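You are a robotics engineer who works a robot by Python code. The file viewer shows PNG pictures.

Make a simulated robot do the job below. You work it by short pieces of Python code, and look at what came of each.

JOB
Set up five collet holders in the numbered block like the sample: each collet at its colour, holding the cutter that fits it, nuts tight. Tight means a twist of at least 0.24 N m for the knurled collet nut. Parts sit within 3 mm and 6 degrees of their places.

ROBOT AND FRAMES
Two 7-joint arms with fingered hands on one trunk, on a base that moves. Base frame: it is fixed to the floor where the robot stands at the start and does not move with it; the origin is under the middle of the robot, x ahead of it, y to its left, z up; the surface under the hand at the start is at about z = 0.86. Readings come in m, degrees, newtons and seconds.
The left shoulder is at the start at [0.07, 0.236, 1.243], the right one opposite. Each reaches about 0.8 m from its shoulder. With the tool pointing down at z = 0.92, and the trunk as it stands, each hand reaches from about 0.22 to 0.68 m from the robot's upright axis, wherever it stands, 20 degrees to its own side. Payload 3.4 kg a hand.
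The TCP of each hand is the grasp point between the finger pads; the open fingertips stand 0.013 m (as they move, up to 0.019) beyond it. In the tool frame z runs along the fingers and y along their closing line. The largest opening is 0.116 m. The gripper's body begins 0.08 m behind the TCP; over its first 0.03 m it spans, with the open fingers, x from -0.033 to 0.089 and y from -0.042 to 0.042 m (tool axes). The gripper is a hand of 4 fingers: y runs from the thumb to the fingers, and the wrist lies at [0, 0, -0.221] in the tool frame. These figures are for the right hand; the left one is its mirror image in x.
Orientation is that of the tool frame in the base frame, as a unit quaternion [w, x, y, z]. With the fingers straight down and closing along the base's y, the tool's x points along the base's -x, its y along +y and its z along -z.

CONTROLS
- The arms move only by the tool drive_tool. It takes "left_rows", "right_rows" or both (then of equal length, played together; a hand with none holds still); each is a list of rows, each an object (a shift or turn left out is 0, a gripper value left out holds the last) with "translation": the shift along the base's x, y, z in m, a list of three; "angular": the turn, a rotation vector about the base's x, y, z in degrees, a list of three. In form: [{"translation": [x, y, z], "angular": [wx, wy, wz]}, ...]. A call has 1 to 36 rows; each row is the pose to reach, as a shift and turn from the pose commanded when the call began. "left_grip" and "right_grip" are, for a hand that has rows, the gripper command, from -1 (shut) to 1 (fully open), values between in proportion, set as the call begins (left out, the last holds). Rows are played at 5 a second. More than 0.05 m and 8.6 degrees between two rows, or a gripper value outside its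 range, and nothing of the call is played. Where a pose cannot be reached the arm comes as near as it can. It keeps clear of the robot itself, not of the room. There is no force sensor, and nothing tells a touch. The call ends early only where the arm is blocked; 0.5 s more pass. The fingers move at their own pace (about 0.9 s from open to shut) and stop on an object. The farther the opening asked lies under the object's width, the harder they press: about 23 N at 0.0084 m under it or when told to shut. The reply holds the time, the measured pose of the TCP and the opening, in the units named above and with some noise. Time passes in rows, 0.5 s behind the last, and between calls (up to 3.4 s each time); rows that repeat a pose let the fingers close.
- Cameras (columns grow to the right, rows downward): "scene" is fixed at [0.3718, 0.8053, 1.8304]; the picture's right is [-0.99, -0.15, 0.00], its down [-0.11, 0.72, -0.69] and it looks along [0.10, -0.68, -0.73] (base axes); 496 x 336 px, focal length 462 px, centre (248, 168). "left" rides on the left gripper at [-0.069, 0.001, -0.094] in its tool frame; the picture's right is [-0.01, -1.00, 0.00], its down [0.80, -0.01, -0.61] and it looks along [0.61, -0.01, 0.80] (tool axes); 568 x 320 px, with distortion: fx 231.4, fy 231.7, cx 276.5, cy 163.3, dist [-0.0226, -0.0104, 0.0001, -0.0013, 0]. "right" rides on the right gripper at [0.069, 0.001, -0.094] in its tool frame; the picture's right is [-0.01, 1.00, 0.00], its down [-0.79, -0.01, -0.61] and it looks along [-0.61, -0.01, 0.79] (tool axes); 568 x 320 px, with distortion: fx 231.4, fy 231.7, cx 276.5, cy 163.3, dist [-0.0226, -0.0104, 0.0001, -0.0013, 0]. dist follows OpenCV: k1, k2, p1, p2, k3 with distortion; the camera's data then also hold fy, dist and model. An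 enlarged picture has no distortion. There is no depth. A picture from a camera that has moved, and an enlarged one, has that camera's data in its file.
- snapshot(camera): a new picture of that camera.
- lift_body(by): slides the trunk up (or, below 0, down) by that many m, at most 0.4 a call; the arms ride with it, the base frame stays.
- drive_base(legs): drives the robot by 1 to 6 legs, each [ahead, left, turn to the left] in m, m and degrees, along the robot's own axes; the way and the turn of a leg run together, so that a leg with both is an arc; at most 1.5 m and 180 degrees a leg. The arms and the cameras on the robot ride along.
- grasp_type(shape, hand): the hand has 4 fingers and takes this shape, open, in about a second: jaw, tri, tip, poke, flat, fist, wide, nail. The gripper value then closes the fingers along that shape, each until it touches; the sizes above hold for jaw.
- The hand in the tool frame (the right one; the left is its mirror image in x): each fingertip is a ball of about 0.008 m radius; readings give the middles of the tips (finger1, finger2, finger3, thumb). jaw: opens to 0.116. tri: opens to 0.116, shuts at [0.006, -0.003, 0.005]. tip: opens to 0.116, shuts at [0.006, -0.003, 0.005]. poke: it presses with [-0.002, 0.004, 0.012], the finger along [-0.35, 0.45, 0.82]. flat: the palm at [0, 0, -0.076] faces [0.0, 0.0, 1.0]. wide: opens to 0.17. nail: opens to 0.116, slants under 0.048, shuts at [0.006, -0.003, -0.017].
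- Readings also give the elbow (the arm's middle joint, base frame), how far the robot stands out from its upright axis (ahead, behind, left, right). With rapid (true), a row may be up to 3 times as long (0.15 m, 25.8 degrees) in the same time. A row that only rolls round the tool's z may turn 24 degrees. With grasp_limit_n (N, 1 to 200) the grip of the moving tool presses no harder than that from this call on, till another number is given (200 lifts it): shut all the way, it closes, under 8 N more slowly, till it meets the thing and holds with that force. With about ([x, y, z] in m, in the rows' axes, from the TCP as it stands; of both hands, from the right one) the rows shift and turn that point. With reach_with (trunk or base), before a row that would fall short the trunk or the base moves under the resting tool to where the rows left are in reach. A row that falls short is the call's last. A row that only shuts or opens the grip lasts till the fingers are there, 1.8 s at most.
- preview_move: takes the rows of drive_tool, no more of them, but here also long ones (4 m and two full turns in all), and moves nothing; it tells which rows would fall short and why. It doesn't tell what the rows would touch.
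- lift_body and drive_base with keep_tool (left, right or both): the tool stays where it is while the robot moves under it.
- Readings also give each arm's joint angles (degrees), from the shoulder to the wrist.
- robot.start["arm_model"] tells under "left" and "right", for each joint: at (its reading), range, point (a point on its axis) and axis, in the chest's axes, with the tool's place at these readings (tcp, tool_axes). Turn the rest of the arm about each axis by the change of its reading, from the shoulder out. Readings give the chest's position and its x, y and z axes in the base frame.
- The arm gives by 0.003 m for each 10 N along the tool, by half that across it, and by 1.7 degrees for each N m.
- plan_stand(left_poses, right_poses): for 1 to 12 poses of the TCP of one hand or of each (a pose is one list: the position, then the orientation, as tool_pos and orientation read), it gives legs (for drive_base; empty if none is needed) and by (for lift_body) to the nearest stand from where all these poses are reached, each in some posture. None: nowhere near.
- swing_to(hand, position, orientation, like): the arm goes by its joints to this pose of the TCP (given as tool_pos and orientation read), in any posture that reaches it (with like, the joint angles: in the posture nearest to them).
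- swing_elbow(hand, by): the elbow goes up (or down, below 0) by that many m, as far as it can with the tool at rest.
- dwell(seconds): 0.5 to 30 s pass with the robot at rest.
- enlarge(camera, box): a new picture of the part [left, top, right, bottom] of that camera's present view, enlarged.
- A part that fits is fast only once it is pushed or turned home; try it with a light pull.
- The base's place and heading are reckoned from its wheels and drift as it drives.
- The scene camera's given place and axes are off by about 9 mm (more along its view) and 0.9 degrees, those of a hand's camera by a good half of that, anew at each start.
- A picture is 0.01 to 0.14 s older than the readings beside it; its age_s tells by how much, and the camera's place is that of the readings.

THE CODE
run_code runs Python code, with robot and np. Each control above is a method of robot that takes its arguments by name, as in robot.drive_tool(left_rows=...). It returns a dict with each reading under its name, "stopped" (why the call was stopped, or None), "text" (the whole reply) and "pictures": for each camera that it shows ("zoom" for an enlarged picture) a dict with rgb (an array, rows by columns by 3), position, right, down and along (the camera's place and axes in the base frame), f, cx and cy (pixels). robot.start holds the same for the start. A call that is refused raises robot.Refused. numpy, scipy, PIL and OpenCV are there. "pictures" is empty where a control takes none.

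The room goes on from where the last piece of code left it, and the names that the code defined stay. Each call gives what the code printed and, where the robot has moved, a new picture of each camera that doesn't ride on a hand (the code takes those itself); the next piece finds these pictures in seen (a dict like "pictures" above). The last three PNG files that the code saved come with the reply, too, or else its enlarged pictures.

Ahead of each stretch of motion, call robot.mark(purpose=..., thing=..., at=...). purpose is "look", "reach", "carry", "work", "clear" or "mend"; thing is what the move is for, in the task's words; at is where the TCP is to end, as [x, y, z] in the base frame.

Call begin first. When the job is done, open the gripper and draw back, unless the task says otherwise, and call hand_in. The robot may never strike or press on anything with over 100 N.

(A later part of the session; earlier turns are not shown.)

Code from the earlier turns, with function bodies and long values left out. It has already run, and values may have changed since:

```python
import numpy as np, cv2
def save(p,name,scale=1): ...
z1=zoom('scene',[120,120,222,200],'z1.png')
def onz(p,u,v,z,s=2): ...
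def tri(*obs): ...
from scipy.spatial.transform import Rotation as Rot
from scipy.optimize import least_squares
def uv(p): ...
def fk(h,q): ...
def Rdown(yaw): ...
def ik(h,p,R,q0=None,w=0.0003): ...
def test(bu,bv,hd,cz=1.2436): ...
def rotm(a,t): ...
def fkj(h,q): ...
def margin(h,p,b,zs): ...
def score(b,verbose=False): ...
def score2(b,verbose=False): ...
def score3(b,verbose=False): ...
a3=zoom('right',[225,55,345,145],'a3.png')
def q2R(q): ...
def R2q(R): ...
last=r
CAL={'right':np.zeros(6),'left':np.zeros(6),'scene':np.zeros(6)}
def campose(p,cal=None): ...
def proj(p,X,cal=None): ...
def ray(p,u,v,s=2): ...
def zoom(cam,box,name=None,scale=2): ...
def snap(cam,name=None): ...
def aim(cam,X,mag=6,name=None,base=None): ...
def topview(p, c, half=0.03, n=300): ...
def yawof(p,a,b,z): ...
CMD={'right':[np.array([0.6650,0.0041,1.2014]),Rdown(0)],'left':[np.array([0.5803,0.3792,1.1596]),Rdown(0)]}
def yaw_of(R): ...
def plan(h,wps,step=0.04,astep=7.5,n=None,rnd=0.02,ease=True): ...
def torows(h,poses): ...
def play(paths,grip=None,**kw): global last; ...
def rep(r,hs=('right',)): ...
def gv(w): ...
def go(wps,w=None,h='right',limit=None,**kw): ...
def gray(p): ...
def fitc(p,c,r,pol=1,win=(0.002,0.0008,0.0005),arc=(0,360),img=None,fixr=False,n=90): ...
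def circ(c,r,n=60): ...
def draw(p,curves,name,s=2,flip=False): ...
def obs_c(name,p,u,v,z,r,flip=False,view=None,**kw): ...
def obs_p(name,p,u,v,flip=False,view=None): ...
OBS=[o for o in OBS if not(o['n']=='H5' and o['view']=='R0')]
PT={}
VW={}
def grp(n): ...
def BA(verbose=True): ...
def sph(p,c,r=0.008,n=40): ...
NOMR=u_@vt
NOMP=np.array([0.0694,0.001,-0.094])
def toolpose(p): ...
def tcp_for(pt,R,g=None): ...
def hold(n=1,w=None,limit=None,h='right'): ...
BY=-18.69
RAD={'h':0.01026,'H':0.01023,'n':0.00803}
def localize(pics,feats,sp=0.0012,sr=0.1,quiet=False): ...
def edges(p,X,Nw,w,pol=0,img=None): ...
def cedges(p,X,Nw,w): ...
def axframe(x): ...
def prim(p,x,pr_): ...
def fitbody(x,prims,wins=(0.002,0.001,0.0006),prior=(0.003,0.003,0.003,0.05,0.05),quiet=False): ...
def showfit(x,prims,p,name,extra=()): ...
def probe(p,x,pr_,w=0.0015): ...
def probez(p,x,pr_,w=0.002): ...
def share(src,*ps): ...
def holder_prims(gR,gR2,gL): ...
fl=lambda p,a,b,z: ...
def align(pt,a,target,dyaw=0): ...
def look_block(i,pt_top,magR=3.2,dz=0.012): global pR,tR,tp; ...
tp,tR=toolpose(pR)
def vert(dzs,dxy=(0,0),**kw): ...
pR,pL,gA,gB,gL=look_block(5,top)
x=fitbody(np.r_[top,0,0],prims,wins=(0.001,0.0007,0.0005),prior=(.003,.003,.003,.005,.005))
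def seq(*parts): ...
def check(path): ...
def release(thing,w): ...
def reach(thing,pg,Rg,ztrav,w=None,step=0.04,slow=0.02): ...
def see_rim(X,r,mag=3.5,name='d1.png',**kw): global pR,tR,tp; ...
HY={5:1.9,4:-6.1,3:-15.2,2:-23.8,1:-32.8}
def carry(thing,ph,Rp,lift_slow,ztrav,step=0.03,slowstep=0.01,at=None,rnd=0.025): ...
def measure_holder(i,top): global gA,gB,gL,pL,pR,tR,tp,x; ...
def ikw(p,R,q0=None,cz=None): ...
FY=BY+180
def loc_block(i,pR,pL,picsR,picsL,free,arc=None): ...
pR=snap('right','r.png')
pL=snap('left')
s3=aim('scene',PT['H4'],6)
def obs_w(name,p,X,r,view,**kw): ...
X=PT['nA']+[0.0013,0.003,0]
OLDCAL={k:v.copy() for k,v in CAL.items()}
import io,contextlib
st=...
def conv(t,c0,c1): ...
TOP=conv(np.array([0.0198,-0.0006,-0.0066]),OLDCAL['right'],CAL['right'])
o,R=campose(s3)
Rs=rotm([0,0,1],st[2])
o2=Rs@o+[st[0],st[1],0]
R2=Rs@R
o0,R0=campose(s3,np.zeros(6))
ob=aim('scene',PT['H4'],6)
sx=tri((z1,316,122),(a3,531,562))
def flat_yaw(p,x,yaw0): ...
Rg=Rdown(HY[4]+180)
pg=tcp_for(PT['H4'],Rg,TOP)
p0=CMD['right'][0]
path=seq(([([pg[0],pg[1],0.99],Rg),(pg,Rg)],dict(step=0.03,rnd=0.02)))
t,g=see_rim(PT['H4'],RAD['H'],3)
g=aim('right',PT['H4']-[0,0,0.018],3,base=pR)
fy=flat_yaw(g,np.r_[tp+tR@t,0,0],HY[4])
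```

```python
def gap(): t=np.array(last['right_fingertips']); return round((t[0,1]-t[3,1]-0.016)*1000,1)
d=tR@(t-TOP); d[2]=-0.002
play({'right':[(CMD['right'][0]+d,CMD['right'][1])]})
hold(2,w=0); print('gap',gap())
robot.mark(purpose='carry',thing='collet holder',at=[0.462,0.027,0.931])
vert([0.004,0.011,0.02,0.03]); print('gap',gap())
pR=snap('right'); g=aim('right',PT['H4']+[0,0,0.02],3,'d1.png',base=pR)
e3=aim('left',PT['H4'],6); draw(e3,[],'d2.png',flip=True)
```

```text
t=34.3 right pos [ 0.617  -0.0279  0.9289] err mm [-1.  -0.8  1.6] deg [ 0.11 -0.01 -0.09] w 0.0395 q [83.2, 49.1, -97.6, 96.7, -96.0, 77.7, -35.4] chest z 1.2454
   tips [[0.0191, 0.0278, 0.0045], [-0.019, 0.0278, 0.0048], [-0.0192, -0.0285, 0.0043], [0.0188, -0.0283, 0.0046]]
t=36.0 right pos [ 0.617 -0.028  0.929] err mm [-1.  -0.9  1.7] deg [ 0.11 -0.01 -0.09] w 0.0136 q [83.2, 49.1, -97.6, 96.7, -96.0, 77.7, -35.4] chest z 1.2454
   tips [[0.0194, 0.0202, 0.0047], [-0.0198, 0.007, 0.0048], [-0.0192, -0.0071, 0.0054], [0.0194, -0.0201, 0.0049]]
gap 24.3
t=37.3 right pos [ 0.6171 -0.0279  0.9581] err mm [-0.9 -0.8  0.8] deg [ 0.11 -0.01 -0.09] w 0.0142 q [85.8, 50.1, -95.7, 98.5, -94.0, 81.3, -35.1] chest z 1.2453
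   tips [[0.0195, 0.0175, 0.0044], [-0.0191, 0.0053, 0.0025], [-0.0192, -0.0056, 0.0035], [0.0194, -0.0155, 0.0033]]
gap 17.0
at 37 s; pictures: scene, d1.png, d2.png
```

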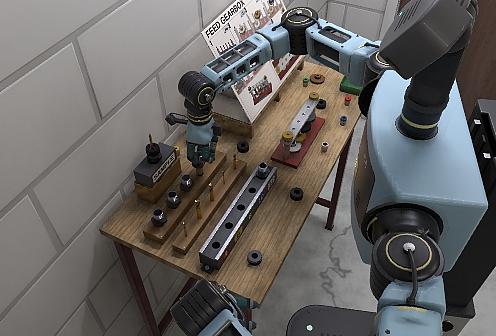

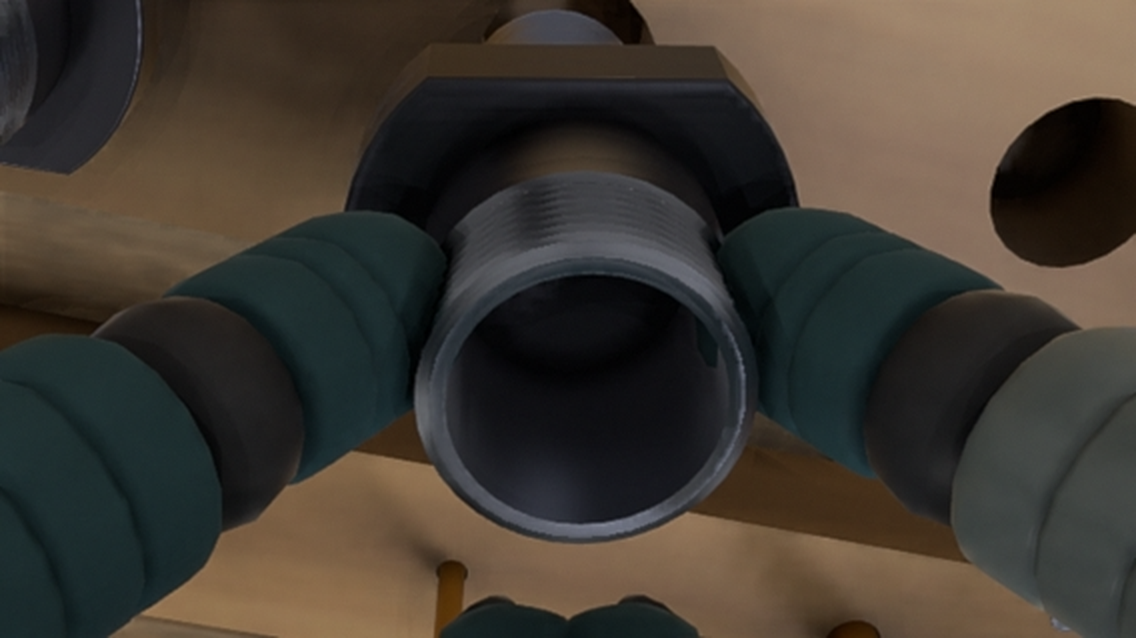

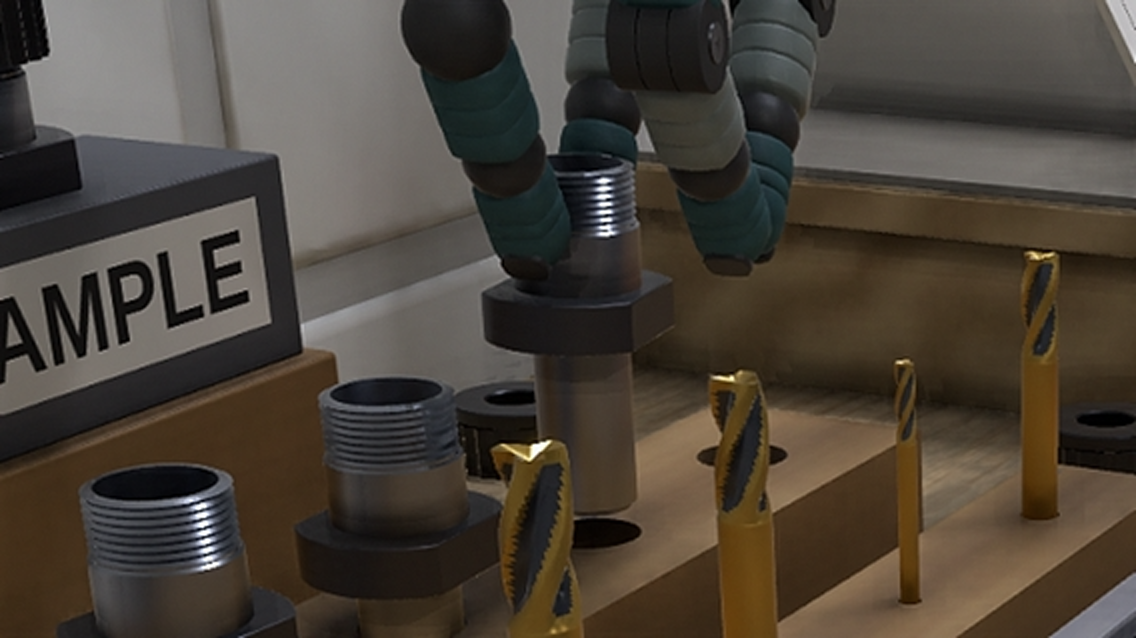

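```python
TOPH=np.array([0.0175,0.002,-0.008])
OFF=np.array([-0.001,0.0004,0.001])
Rp=Rdown(FY+(HY[4]-fy)); ph=tcp_for(PT['h4']+[0,0,0.0705+0.011],Rp,TOPH)
p0=CMD['right'][0]; path=seq(([([p0[0],p0[1],1.032],None),([ph[0],ph[1],1.028],Rp),(ph,Rp)],dict(step=0.03,rnd=0.025))); check(path); play({'right':path}); print('gap',gap())
TOP_=TOP; TOP=TOPH
c,a=measure_holder(4,PT['h4']+[0,0,0.0815]); TOP=TOP_
fy=flat_yaw(gB,x,BY)
```

```text
t=40.3 right pos [0.4642 0.0258 0.9783] err mm [-1.4 -1.9  2.7] deg [ 0.02  0.11 -0.25] w 0.0142 q [87.6, 58.1, -97.5, 134.4, -97.5, 84.0, 4.4] chest z 1.246
   tips [[0.0195, 0.0175, 0.0044], [-0.0191, 0.0053, 0.0025], [-0.0192, -0.0056, 0.0035], [0.0194, -0.0155, 0.0033]]
gap 17.0
loc right [-0.01  0.   -0.06] [ 0.66 -0.17 -1.35] res [ 0.1  0.4 -0.1 -0.4  0.2 -0.  -0.1  0.3]
loc left [ 0.08 -0.04  0.01] [ 0.59 -0.18 -0.11] res [ 0.2 -0.2 -0.1  0.8 -0.5 -0.3  0.3 -0.3]
top [0.4796 0.0228 0.9858] tilt deg [-0.99  0.26] res mm [(-0.03, 23), (-0.05, 15), (-0.02, 14), (-0.1, 17), (-0.04, 20), (-0.03, 13)]
bottom-hole mm [ 0.19  1.58 12.23] seen-cmd [-0.0008 -0.      0.0013] top in tool [ 0.0156  0.0001 -0.009 ]
flat yaw -19.73 dist 16.21
at 40 s; pictures: scene, d1.png, d2.png
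```

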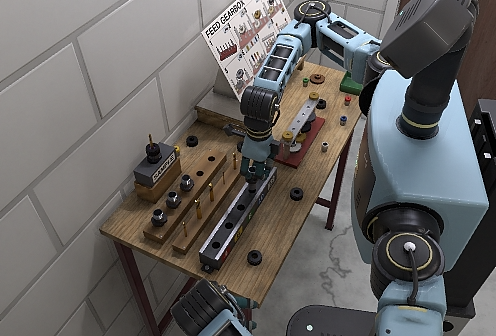

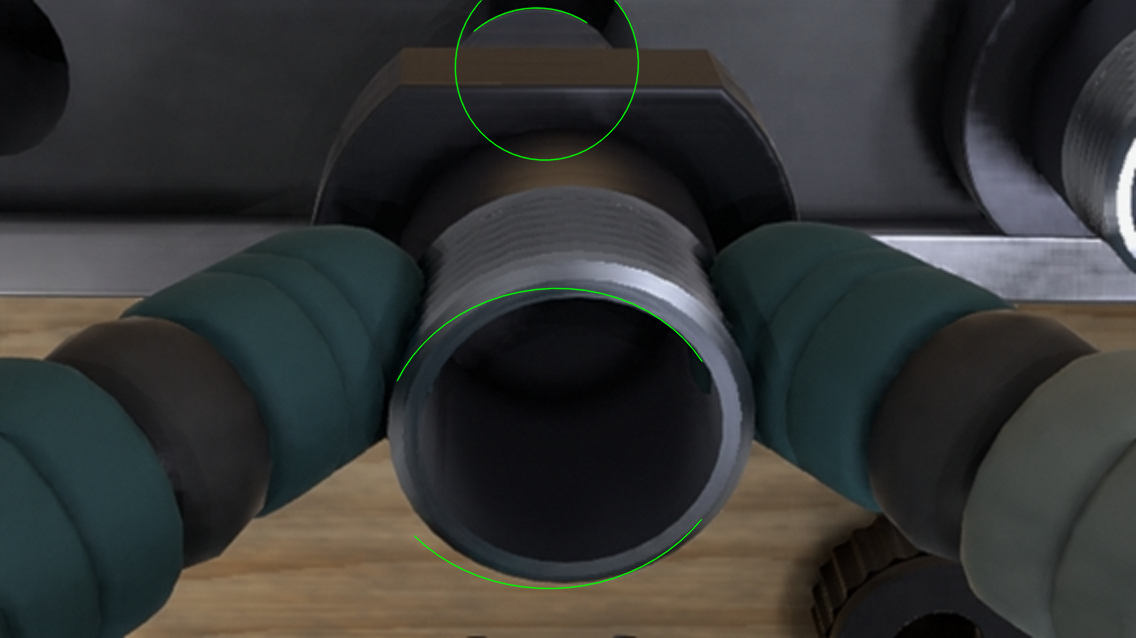

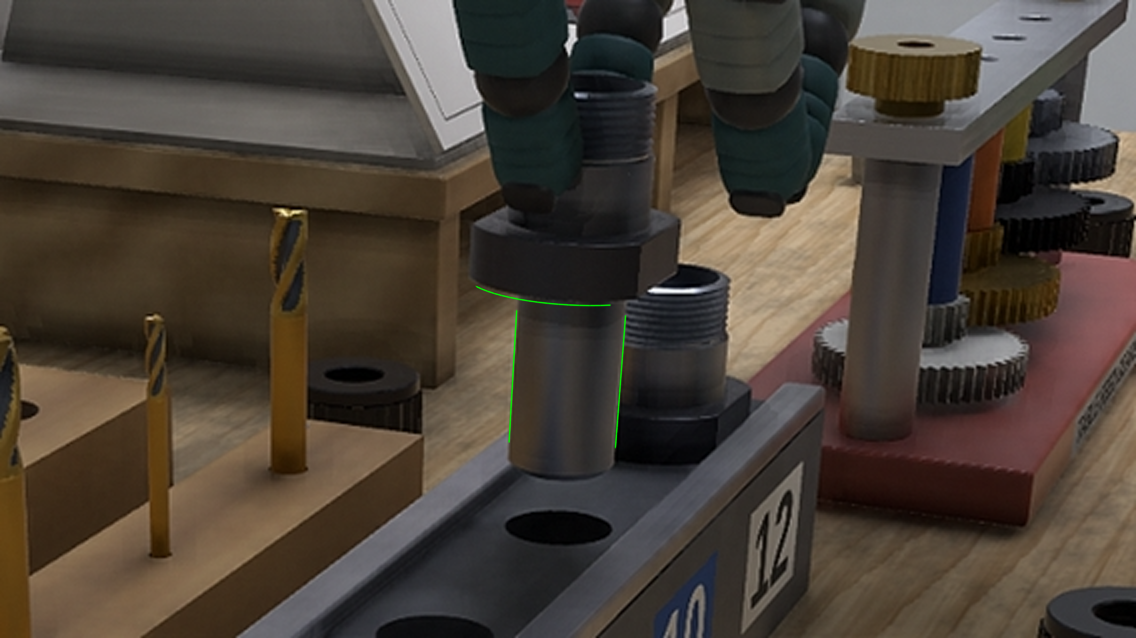

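```python
def fit_holder(i):
    global x
    top=tp+tR@TOPH; prims=holder_prims(gA,gB,gL)
    x=fitbody(np.r_[top,0,0],prims[1:],wins=(0.0025,0.0015,0.001),prior=(.003,.003,.003,.04,.04),quiet=True)
    x=fitbody(x,prims,wins=(0.0006,0.0005)); c,a=axframe(x)
    print('bottom-hole mm',((c-a*0.0705-PT['h%d'%i])*1000).round(2),'seen-cmd',tp-CMD['right'][0],'top in tool',tR.T@(c-tp))
    draw(gA,[prim(gA,x,q[1])[0] for q in prims[:3]]+[circ(PT['h%d'%i],RAD['h'])],'d1.png'); showfit(x,prims,gL,'d2.png'); return c,a
def measure_holder(i):
    global pR,pL,gA,gB,gL,tp,tR
    pR,pL,gA,gB,gL=look_block(i,PT['h%d'%i]+[0,0,0.0815])
    loc_block(i,pR,pL,[gA,gB],[gL],list(range(1,i+1))); tp,tR=toolpose(pR)
    return fit_holder(i)
c,a=fit_holder(4); fy=flat_yaw(gB,x,BY)
```

```text
top [0.4797 0.0214 0.9856] tilt deg [-0.93 -0.93] res mm [(0.01, 23), (0.01, 21), (-0.03, 13), (-0.1, 17), (-0.05, 20), (-0.01, 15)]
bottom-hole mm [ 0.16  1.67 12.07] seen-cmd [-0.0008 -0.      0.0013] top in tool [ 0.0161  0.0014 -0.0088]
flat yaw -18.94 dist 15.73
at 40 s; pictures: d1.png, d2.png
```

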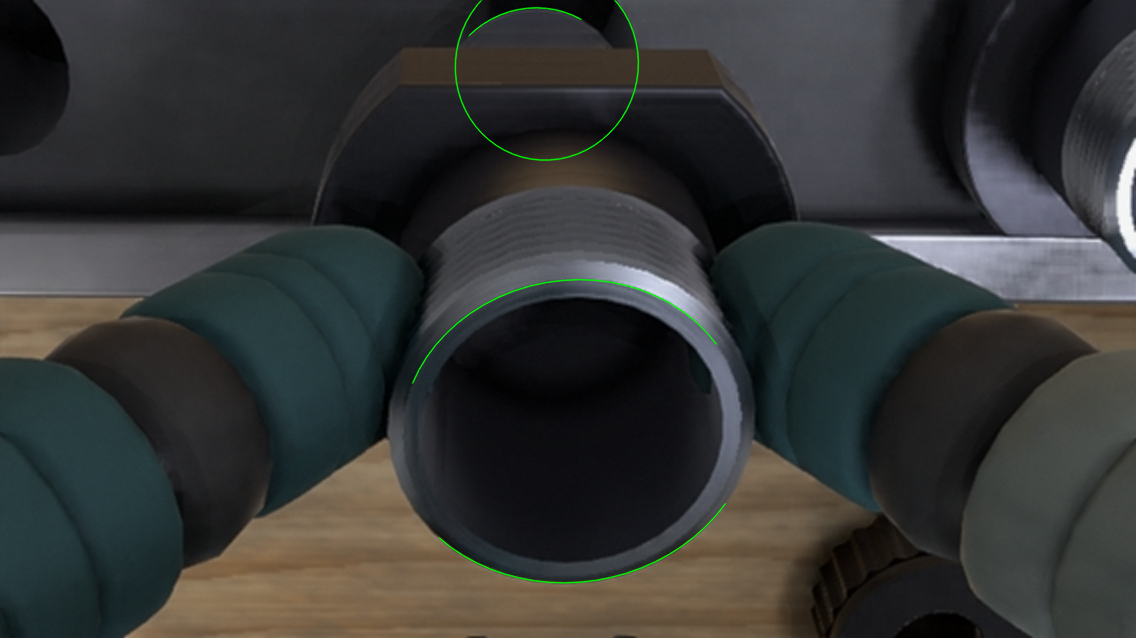

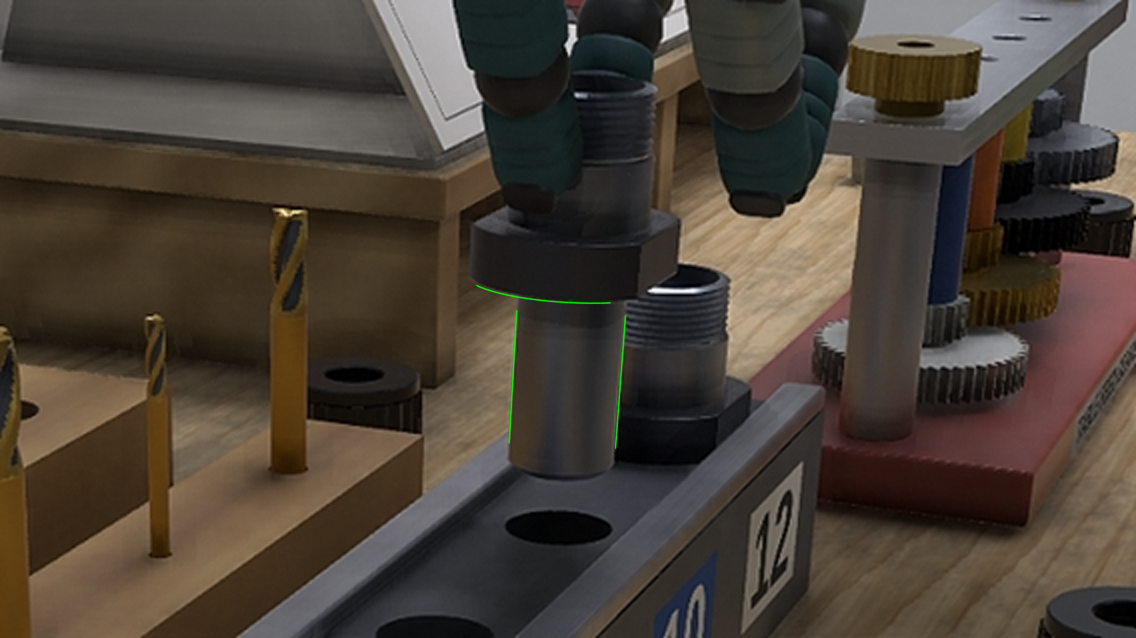

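```python
def insert(pt,a,entry,depths,dyaw=0,pre=(0.007,0.004,0.0015)):
    pn,Rn=align(pt,a,entry,dyaw)
    path=[(pn+[0,0,d],Rn) for d in pre]+[(pn-[0,0,d],Rn) for d in depths]
    return play({'right':path})
def seat_holder(i,c,a,fy):
    insert(c-a*0.0705,a,PT['h%d'%i],np.array([1,4,9,16,23,29,33,35.5,36.8])/1000,BY-fy)
def check_holder(i):
    top=PT['h%d'%i]+[0,0,0.0347]; pL=snap('left'); gL=aim('left',top-[0,0,.01],6 if i>2 else 5,base=pL)
    draw(gL,[circ(top,0.0115),prim(gL,np.r_[top,0,0],('arc',.0345,.02,-60,20))[0]],'d2.png',flip=True)
    pR=snap('right'); aim('right',top-[0,0,0.018],2.5,'d1.png',base=pR)
seat_holder(4,c,a,fy); check_holder(4)
```

```text
t=43.4 right pos [0.4653 0.025  0.9304] err mm [-1.1 -1.9  3.6] deg [-0.   -0.21  0.08] w 0.0142 q [82.1, 55.6, -101.7, 130.9, -105.0, 80.4, 4.3] chest z 1.2461
   tips [[0.019, 0.0155, 0.0045], [-0.0191, 0.0053, 0.0025], [-0.0192, -0.0056, 0.0035], [0.0189, -0.0178, 0.0042]]
at 43 s; pictures: scene, d2.png, d1.png
```

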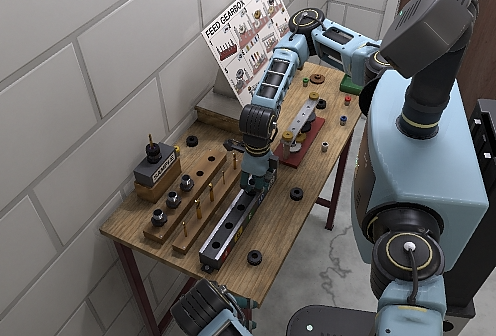

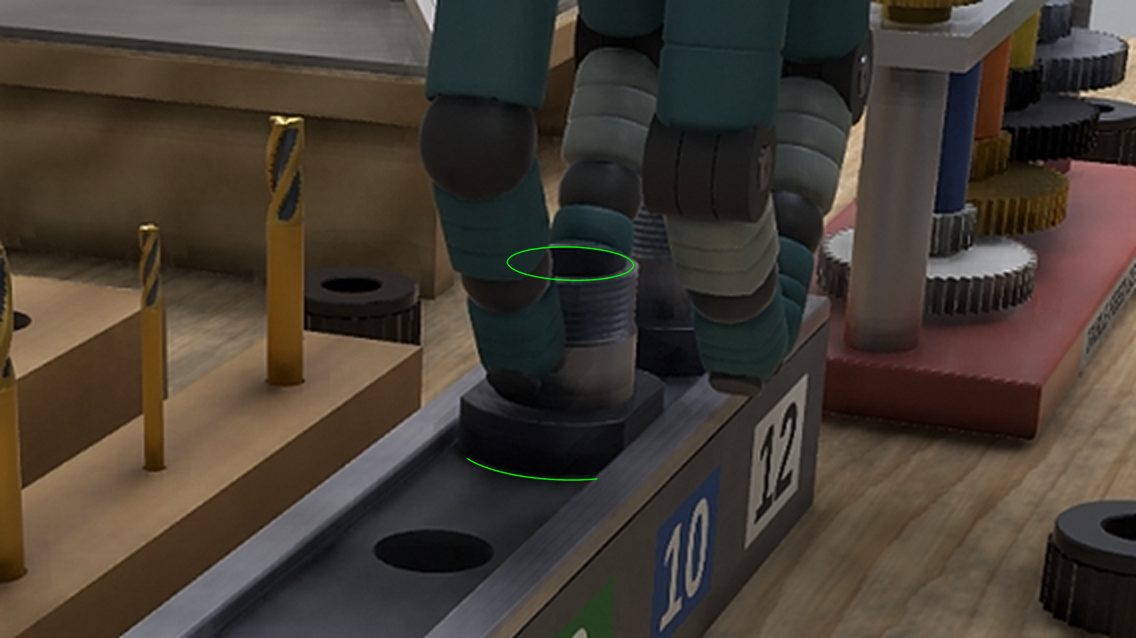

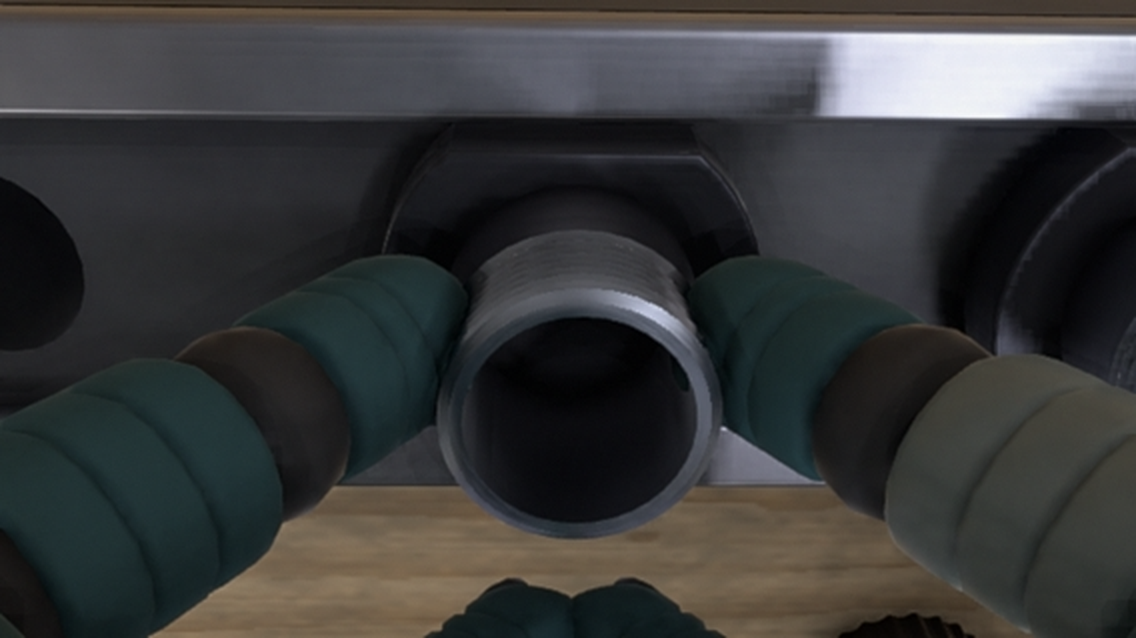

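```python
def descend(t,T,n=3):
    d=tR@(t-T); p0,R0=CMD['right']; fr=[0.35,0.75,1.0] if n==3 else np.linspace(0,1,n+1)[1:]
    return play({'right':[(p0+np.array([d[0]*min(1,f*2),d[1]*min(1,f*2),d[2]*f]),R0) for f in fr]})
def pre_holder(i,dyaw):
    global t,fy0
    OFF[:]=[-0.0003,-0.0001,0.0005]
    Rg=Rdown(HY[i]+180+dyaw); pg=tcp_for(PT['H%d'%i],Rg,TOP)
    p0=CMD['right'][0]; robot.mark(purpose='reach',thing='collet holder',at=pg.tolist())
    path=seq(([([p0[0],p0[1],0.985],None),([pg[0],pg[1],0.99],Rg),(pg+[0,0,0.025],Rg)],dict(step=0.032,rnd=0.02))); check(path); play({'right':path})
    t,g=see_rim(PT['H%d'%i],RAD['H'],3.5)
    g=aim('right',PT['H%d'%i]-[0,0,0.018],3.5,base=pR); fy0=flat_yaw(g,np.r_[tp+tR@t,0,0],HY[i])
release('collet holder',0.040)
pre_holder(3,-30)
s3=aim('scene',[0.70,0.0,1.02],4,'d2.png')
```

```text
t=44.6 right pos [0.4645 0.0264 0.9288] err mm [-1.9 -0.5  2. ] deg [-0.1  -0.08  0.08] w 0.0399 q [81.9, 55.5, -101.8, 130.7, -105.2, 80.3, 4.3] chest z 1.246
   tips [[0.0192, 0.0291, 0.0049], [-0.019, 0.0269, 0.0046], [-0.0183, -0.0272, 0.0046], [0.0185, -0.0281, 0.0039]]
t=47.2 right pos [0.6399 0.0432 0.9547] err mm [-1.9 -0.8  0.9] deg [-0.3  -0.12 -0.08] w 0.04 q [86.3, 35.8, -96.3, 89.0, -93.2, 81.4, 8.9] chest z 1.2423
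   tips [[0.0193, 0.0279, 0.0047], [-0.0194, 0.0274, 0.0049], [-0.0188, -0.0278, 0.0039], [0.0196, -0.0283, 0.0051]]
rim in tool mm [19.76 -0.01 18.26] fit 0.012 83 | on plane [19.77 -0.01 18.24] dia 20.42
flat yaw -15.58 dist 17.42
at 47 s; pictures: scene, d1.png, d2.png
```

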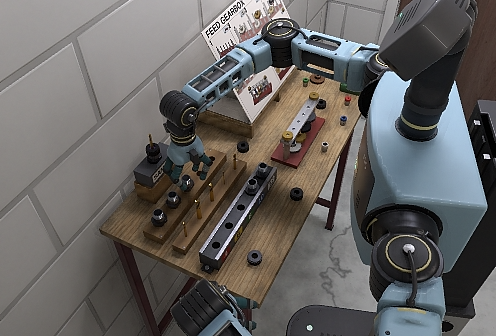

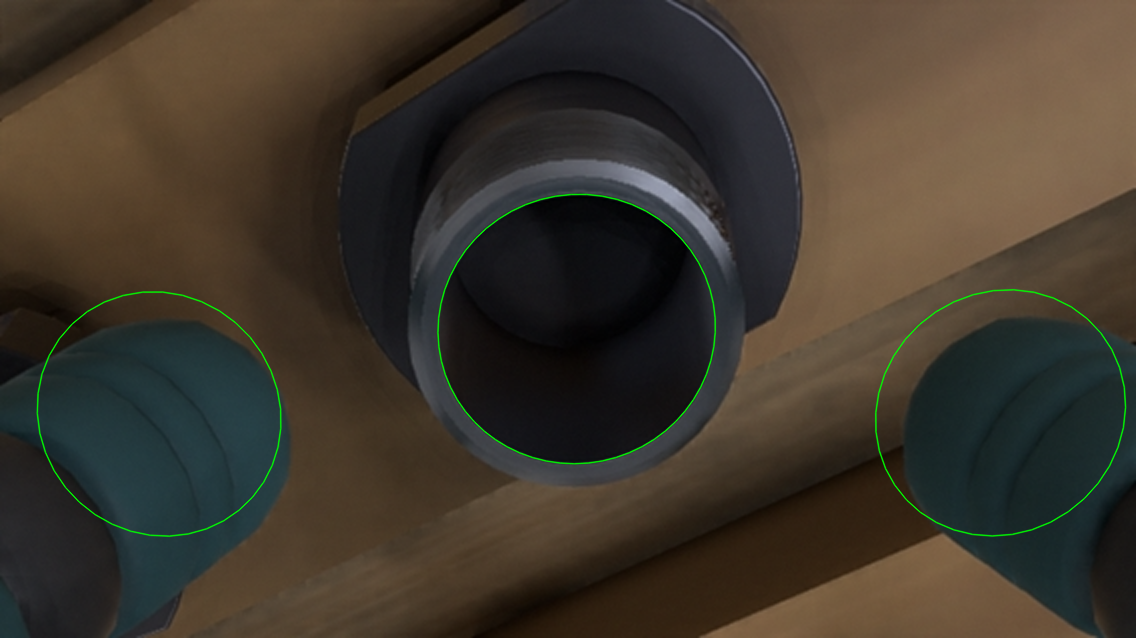

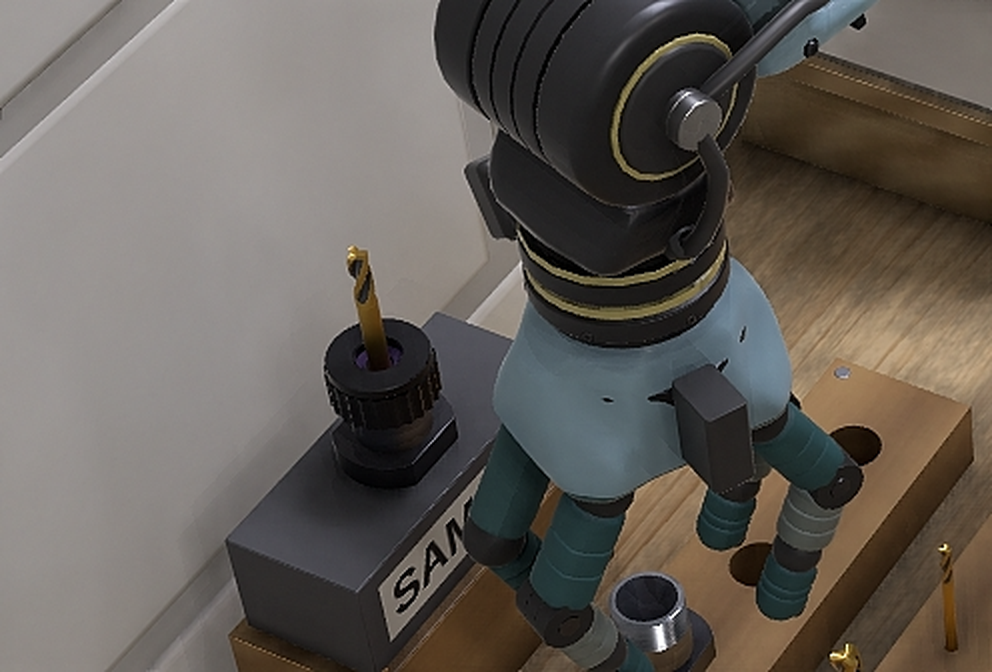

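```python
def take_holder(i,t,fy0):
    descend(t,TOP+[0.0003,0,-0.0005]); hold(2,w=0); print('gap',gap())
    assert gap()>12
    OFF[:]=[-0.0005,0.001,0.001]
    Rp=Rdown(yaw_of(CMD['right'][1])+BY-fy0); ph=tcp_for(PT['h%d'%i]+[0,0,0.0705+0.011],Rp,TOPH)
    carry('collet holder',ph,Rp,0.028,1.036,at=ph-[0,0,0.047]); print('gap',gap())
    assert gap()>12
TOPH=np.array([0.017,0.0014,-0.0088])
take_holder(3,t,fy0)
c,a=measure_holder(3); fy=flat_yaw(gB,x,BY)
```

```text
t=48.3 right pos [0.6419 0.0439 0.9293] err mm [-0.8 -0.5  0.3] deg [-0.26 -0.02 -0.08] w 0.04 q [83.9, 34.7, -97.3, 87.0, -94.7, 79.0, 8.4] chest z 1.2423
   tips [[0.0193, 0.0279, 0.0047], [-0.0194, 0.0274, 0.0049], [-0.0188, -0.0278, 0.0039], [0.0196, -0.0283, 0.0051]]
t=49.9 right pos [0.642  0.044  0.9294] err mm [-0.7 -0.4  0.4] deg [-0.26 -0.02 -0.08] w 0.0135 q [83.9, 34.7, -97.3, 87.1, -94.7, 79.0, 8.4] chest z 1.2423
   tips [[0.0191, 0.0213, 0.0046], [-0.0197, 0.0074, 0.005], [-0.0192, -0.0072, 0.0049], [0.0181, -0.0182, 0.0051]]
gap 23.5
t=53.6 right pos [0.4913 0.0932 0.9755] err mm [-0.  -0.9  0.7] deg [-0.21  0.09  0.25] w 0.0128 q [88.8, 40.9, -97.0, 123.4, -95.0, 84.2, 40.8] chest z 1.2414
   tips [[0.0196, 0.0181, 0.0038], [-0.0189, 0.0049, 0.004], [-0.0192, -0.0046, 0.0045], [0.0192, -0.015, 0.0034]]
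gap 17.1
loc right [-0.14  0.02 -0.05] [0.35 0.22 0.21] res [  0.9   1.7 -13.3  -3.6  -8.9   1.4   0.3   0.2]
loc left [ 0.06 -0.01 -0.01] [-0.65 -0.77 -0.24] res [-0.1 -0.1 -0.2  0.8  0.2 -0.8]
top [0.5026 0.0842 0.9852] tilt deg [1.69 6.4 ] res mm [(0.08, 24), (0.05, 22), (-0.12, 13), (-0.1, 15), (-0.11, 19), (0.03, 14)]
bottom-hole mm [-0.51 -5.09 12.13] seen-cmd [-0.0008  0.0012 -0.0005] top in tool [ 0.0164 -0.0015 -0.0109]
flat yaw -10.75 dist 14.91
at 54 s; pictures: scene, d1.png, d2.png
```

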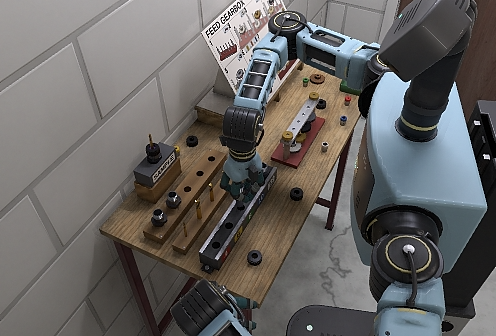

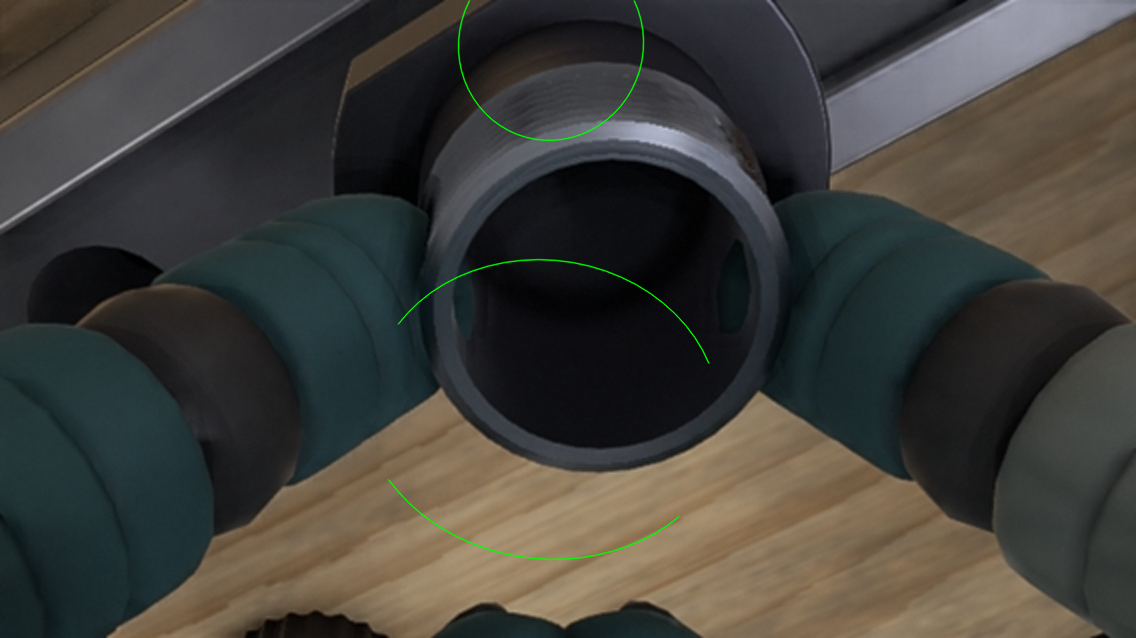

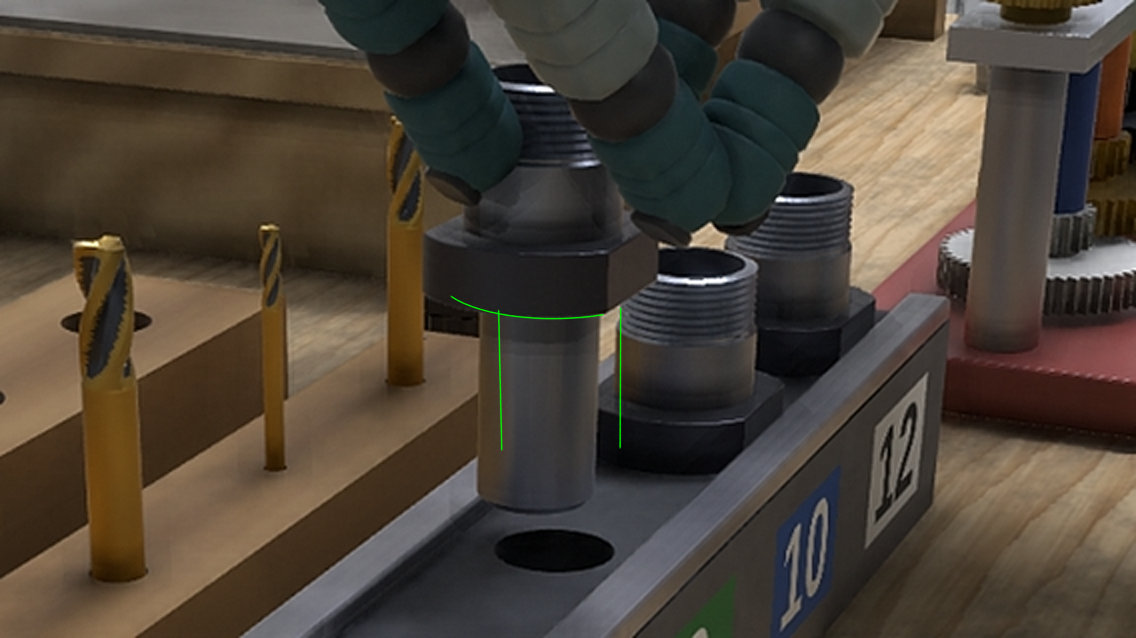

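```python
for p_ in (pR,gA,gB): p_.pop('fix',None)
draw(pR,[circ(PT['h%d'%j],RAD['h']) for j in (1,2,3)]+[circ(PT['h%d'%j]+[0,0,0.0347],RAD['H']) for j in (4,5)],'r.png')
draw(gB,[circ(PT['h3'],RAD['h'])],'d3.png')
```

```text
at 54 s; pictures: r.png, d3.png
```

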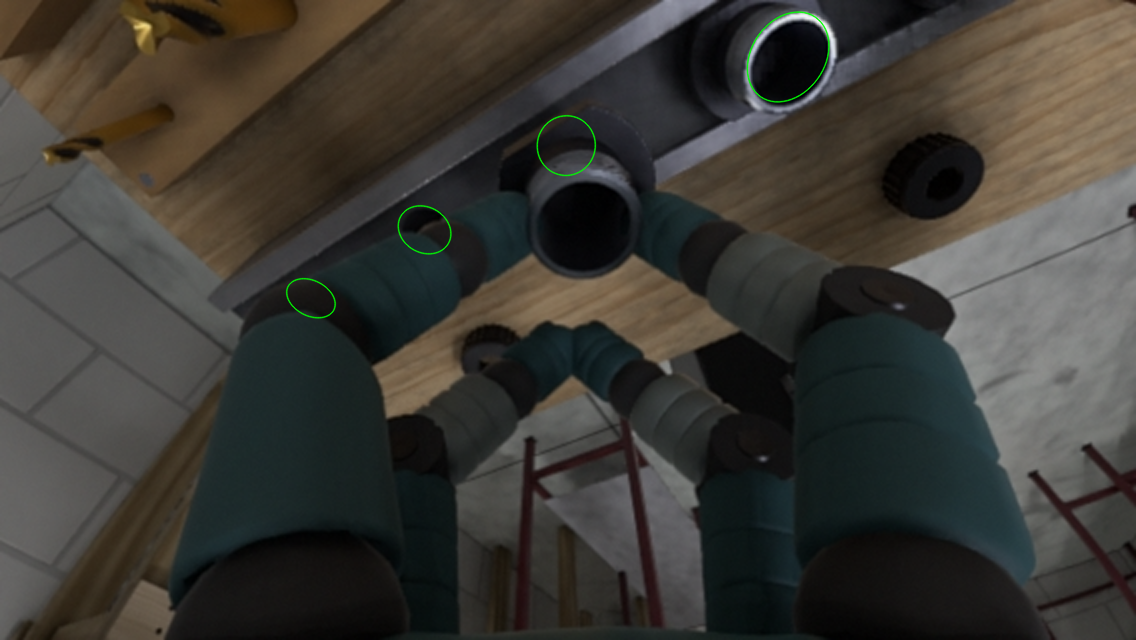

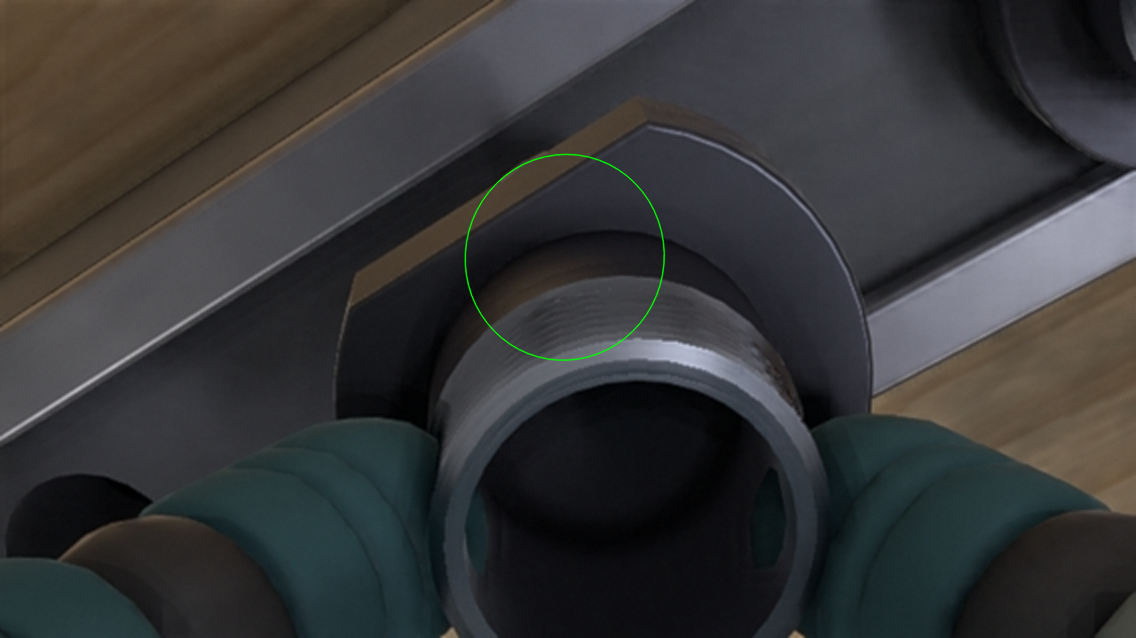

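```python
for j in (4,5): PT['S%d'%j]=PT['h%d'%j]+[0,0,0.0347]
g1=aim('right',PT['S4'],4,base=pR); g2=aim('right',PT['nB'],6,base=pR); g3=aim('right',PT['h2'],6,base=pR)
hd=np.degrees(np.arctan2(*(campose(pR)[0]-PT['h2'])[[1,0]]))
localize([pR,gA,gB,g1,g2,g3],[(g1,PT['S4'],RAD['H'],{}),(g2,PT['nB'],RAD['n'],dict(fixr=True)),(g3,PT['h2'],RAD['h'],dict(fixr=True,arc=(hd-50,hd+70)))],sp=0.002)
tp,tR=toolpose(pR); print(tp-CMD['right'][0])
c0,rr,e,n=fitc(gA,onz(gA,605,303,0.983),RAD['H']); o=campose(gA)[0]; c0=o+(c0-o)*RAD['H']/rr; print(c0,e,n,tR.T@(c0-tp))
gS=aim('scene',PT['h3']+[0,0,0.02],6)
prims=[(gA,('arc',0,RAD['H'],0,355)),(gA,('arc',0,.0115,-60,60)),(gA,('arc',0.001,.0125,125,235)),(gL,('sil',0.041,0.066,0.01,0.01,1)),(gL,('sil',0.041,0.066,0.01,0.01,-1)),(gL,('arc',.0345,.02,-60,20)),(gL,('arc',.0699,.01,-30,30))]
x=fitbody(np.r_[c0,0,0],[prims[0]]+prims[3:5],wins=(0.0015,0.001),prior=(.001,.001,.001,.03,.01))
x=fitbody(x,prims,wins=(0.0007,0.0005),prior=(.003,.003,.003,.03,.03)); c,a=axframe(x)
print('bottom-hole mm',((c-a*0.0705-PT['h3'])*1000).round(2))
draw(gB,[prim(gB,x,('arc',d,r,-110,110))[0] for d,r in((0,RAD['H']),(0.0245,0.02),(0.0245,0.013))],'d1.png'); showfit(x,prims,gL,'d2.png')
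draw(gS,[prim(gS,x,q[1])[0] for q in prims[3:]]+[circ(PT['h%d'%j],RAD['h']) for j in (2,3)],'d3.png')
print(probe(gB,x,('arc',.0245,.02,25,80),0.001),probe(gB,x,('arc',.0245,.02,-80,-25),0.001))
```

```text
loc right [ 0.26 -0.08 -0.11] [ 1.66 -0.95  0.04] res [ 0.4 -1.1 -1.2 -0.7  0.4  0.3  0.4]
[ 0.0007 -0.0003  0.0004]
[0.5049 0.0755 0.9822] 0.06087802120832361 90 [ 0.0222  0.0027 -0.0071]
top [0.5047 0.0755 0.9818] tilt deg [ 0.   -1.96] res mm [(0.0, 70), (0.01, 20), (0.03, 20)]
top [0.5047 0.0756 0.9817] tilt deg [-0.06 -2.38] res mm [(0.0, 68), (-0.04, 22), (0.09, 20), (0.0, 20), (0.02, 20), (0.07, 15), (0.0, 12)]
bottom-hole mm [ 3.66 -2.96  8.17]
[-0.28 -0.25  0.14] [-0.44 -0.43 -0.4 ]
at 54 s; pictures: d1.png, d2.png, d3.png
```

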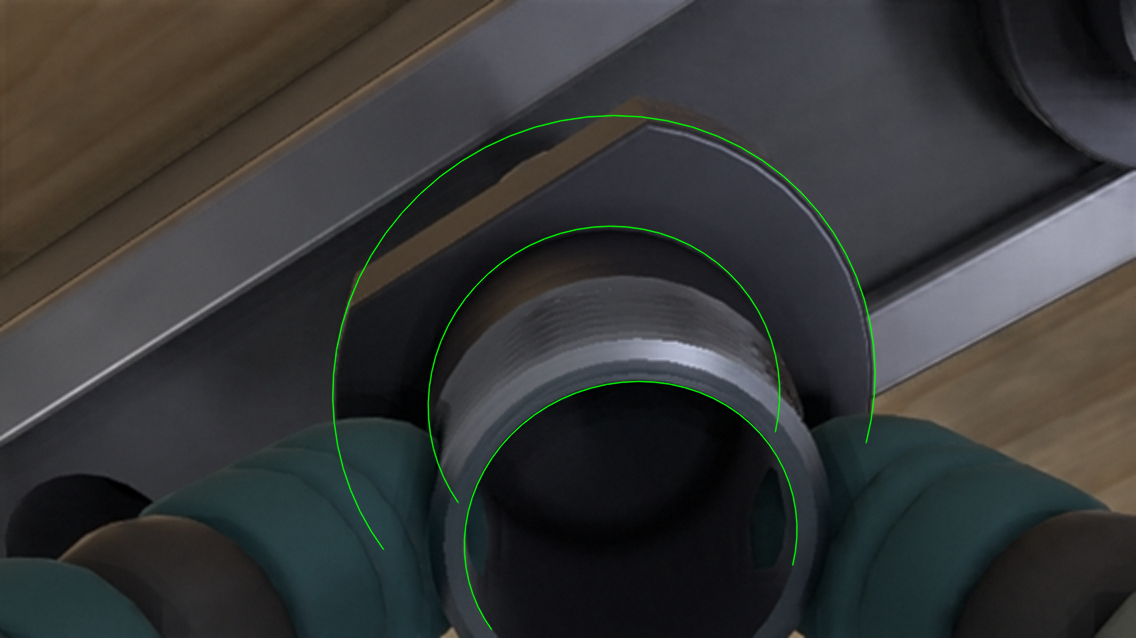

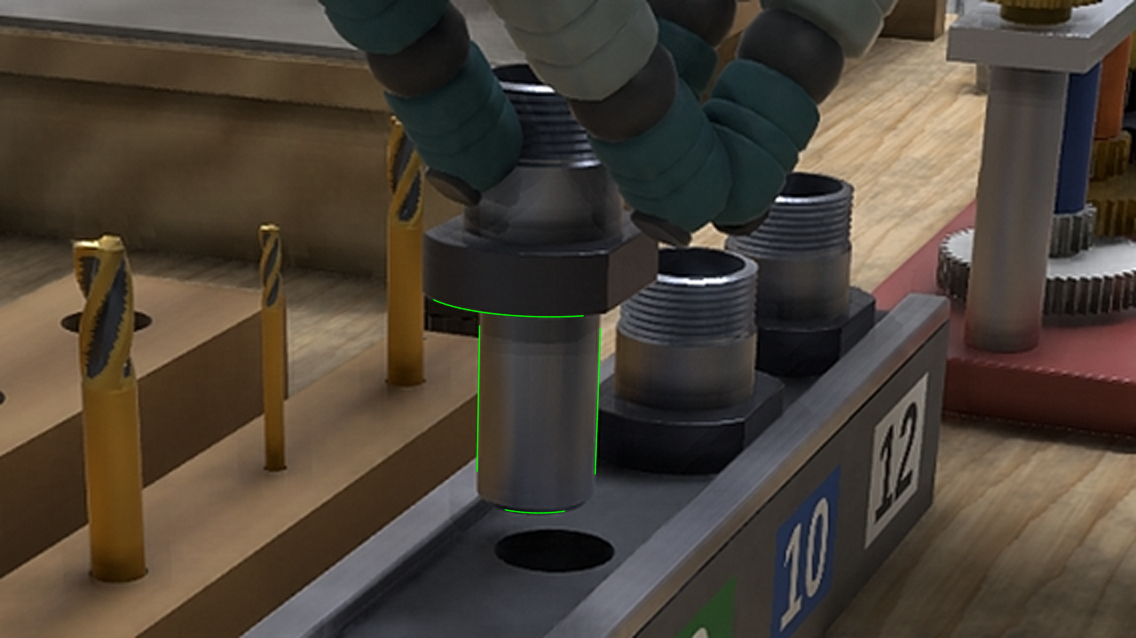

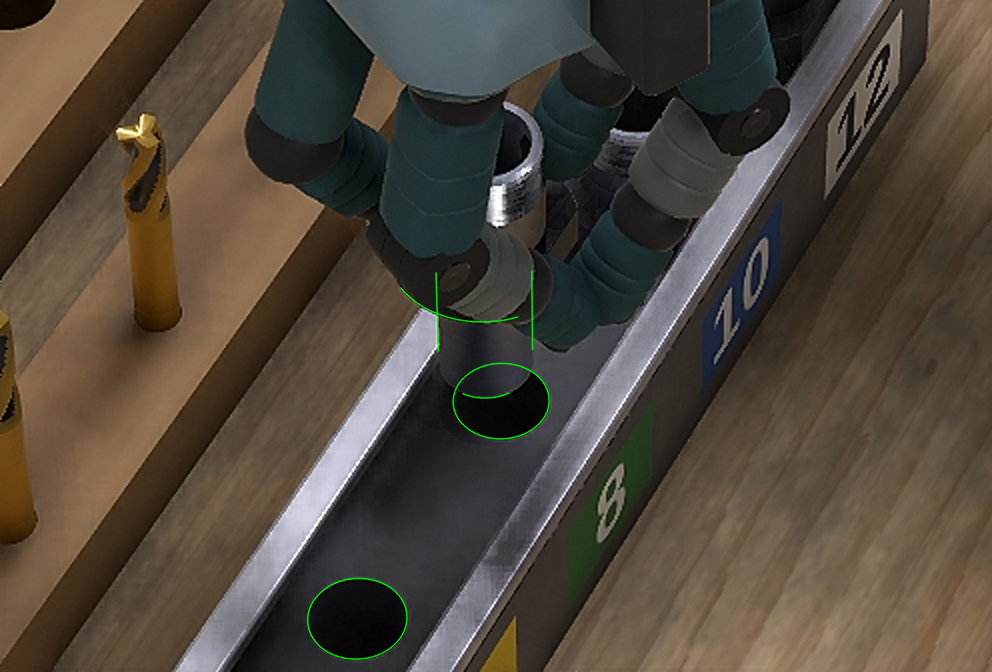

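```python
print('scene h2',fitc(gS,PT['h2'],RAD['h'])[0]-PT['h2'])
localize([gS],[(gS,PT['h2'],RAD['h'],dict(fixr=True)),(gS,PT['h3'],RAD['h'],dict(fixr=True,arc=(30,170)))],sp=0.001,sr=0.01)
pr2=prims+[(gS,('arc',.0699,.0097,-20,50)),(gB,('arc',.0245,.0197,30,80))]
x=fitbody(x,pr2,wins=(0.0007,0.0005),prior=(.003,.003,.003,.03,.03)); c,a=axframe(x)
print('bottom-hole mm',((c-a*0.0705-PT['h3'])*1000).round(2)); fy=flat_yaw(gB,x,BY)
pn,Rn=align(c-a*0.0705,a,PT['h3']+[0,0,0.0035],BY-fy)
play({'right':[((pn+CMD['right'][0])/2+[0,0,0.001],Rn),(pn,Rn)]})
pL=snap('left'); gL=aim('left',PT['h3']+[0,0,0.03],6,base=pL); g4=aim('left',PT['h2'],5,base=pL); gS=aim('scene',PT['h3']+[0,0,0.02],6)
localize([gL,g4],[(g4,PT['h2'],RAD['h'],dict(fixr=True)),(g4,PT['h1'],RAD['h'],dict(fixr=True))])
localize([gS],[(gS,PT['h2'],RAD['h'],dict(fixr=True))],sp=0.001,sr=0.01)
xe=np.r_[PT['h3']+[0,0,0.074],0,0]
pr3=[(gL,q[1]) for q in prims[3:]]+[(gS,('arc',.0699,.0097,-50,50))]
x=fitbody(xe,pr3,wins=(0.0008,0.0005),prior=(.003,.003,.003,.01,.003)); c,a=axframe(x)
print('bottom-hole mm',((c-a*0.0705-PT['h3'])*1000).round(2))
showfit(x,pr3,gL,'d2.png'); showfit(x,pr3,gS,'d3.png')
pR=snap('right'); gB=aim('right',PT['h3']+[0,0,0.02],3.5,'d1.png',base=pR)
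```

```text
scene h2 [-0.0001  0.0001  0.    ]
loc scene [-0. -0. -0.] [ 0.1  -0.06  0.08] res [-0.2 -0.1  0.2  0.1]
top [0.5046 0.0756 0.9816] tilt deg [-0.06 -2.45] res mm [(0.01, 70), (-0.03, 23), (0.1, 20), (-0.0, 20), (-0.01, 20), (0.01, 16), (0.06, 12), (-0.07, 14), (0.06, 7)]
bottom-hole mm [ 3.62 -2.84  8.1 ]
flat yaw -18.5 dist 17.61
t=54.5 right pos [0.4878 0.0984 0.9714] err mm [-0.  -1.3  1.9] deg [ 0.09 -0.01 -0.17] w 0.0128 q [88.6, 37.8, -97.9, 122.6, -95.9, 85.5, 43.8] chest z 1.2414
   tips [[0.0196, 0.0181, 0.0038], [-0.0189, 0.0049, 0.004], [-0.0192, -0.0046, 0.0045], [0.0192, -0.015, 0.0034]]
loc left [ 0.03  0.   -0.02] [-0.53 -0.36 -0.28] res [ 0.1 -0.3 -0.1  0.3]
loc scene [-0. -0.  0.] [ 0.12 -0.08  0.08] res [-0. -0.]
top [0.5007 0.081  0.9768] tilt deg [-0.3 -0.9] res mm [(0.06, 16), (0.04, 20), (-0.02, 15), (0.03, 12), (-0.01, 20)]
bottom-hole mm [-0.01  0.61  3.31]
at 54 s; pictures: scene, d2.png, d3.png, d1.png
```

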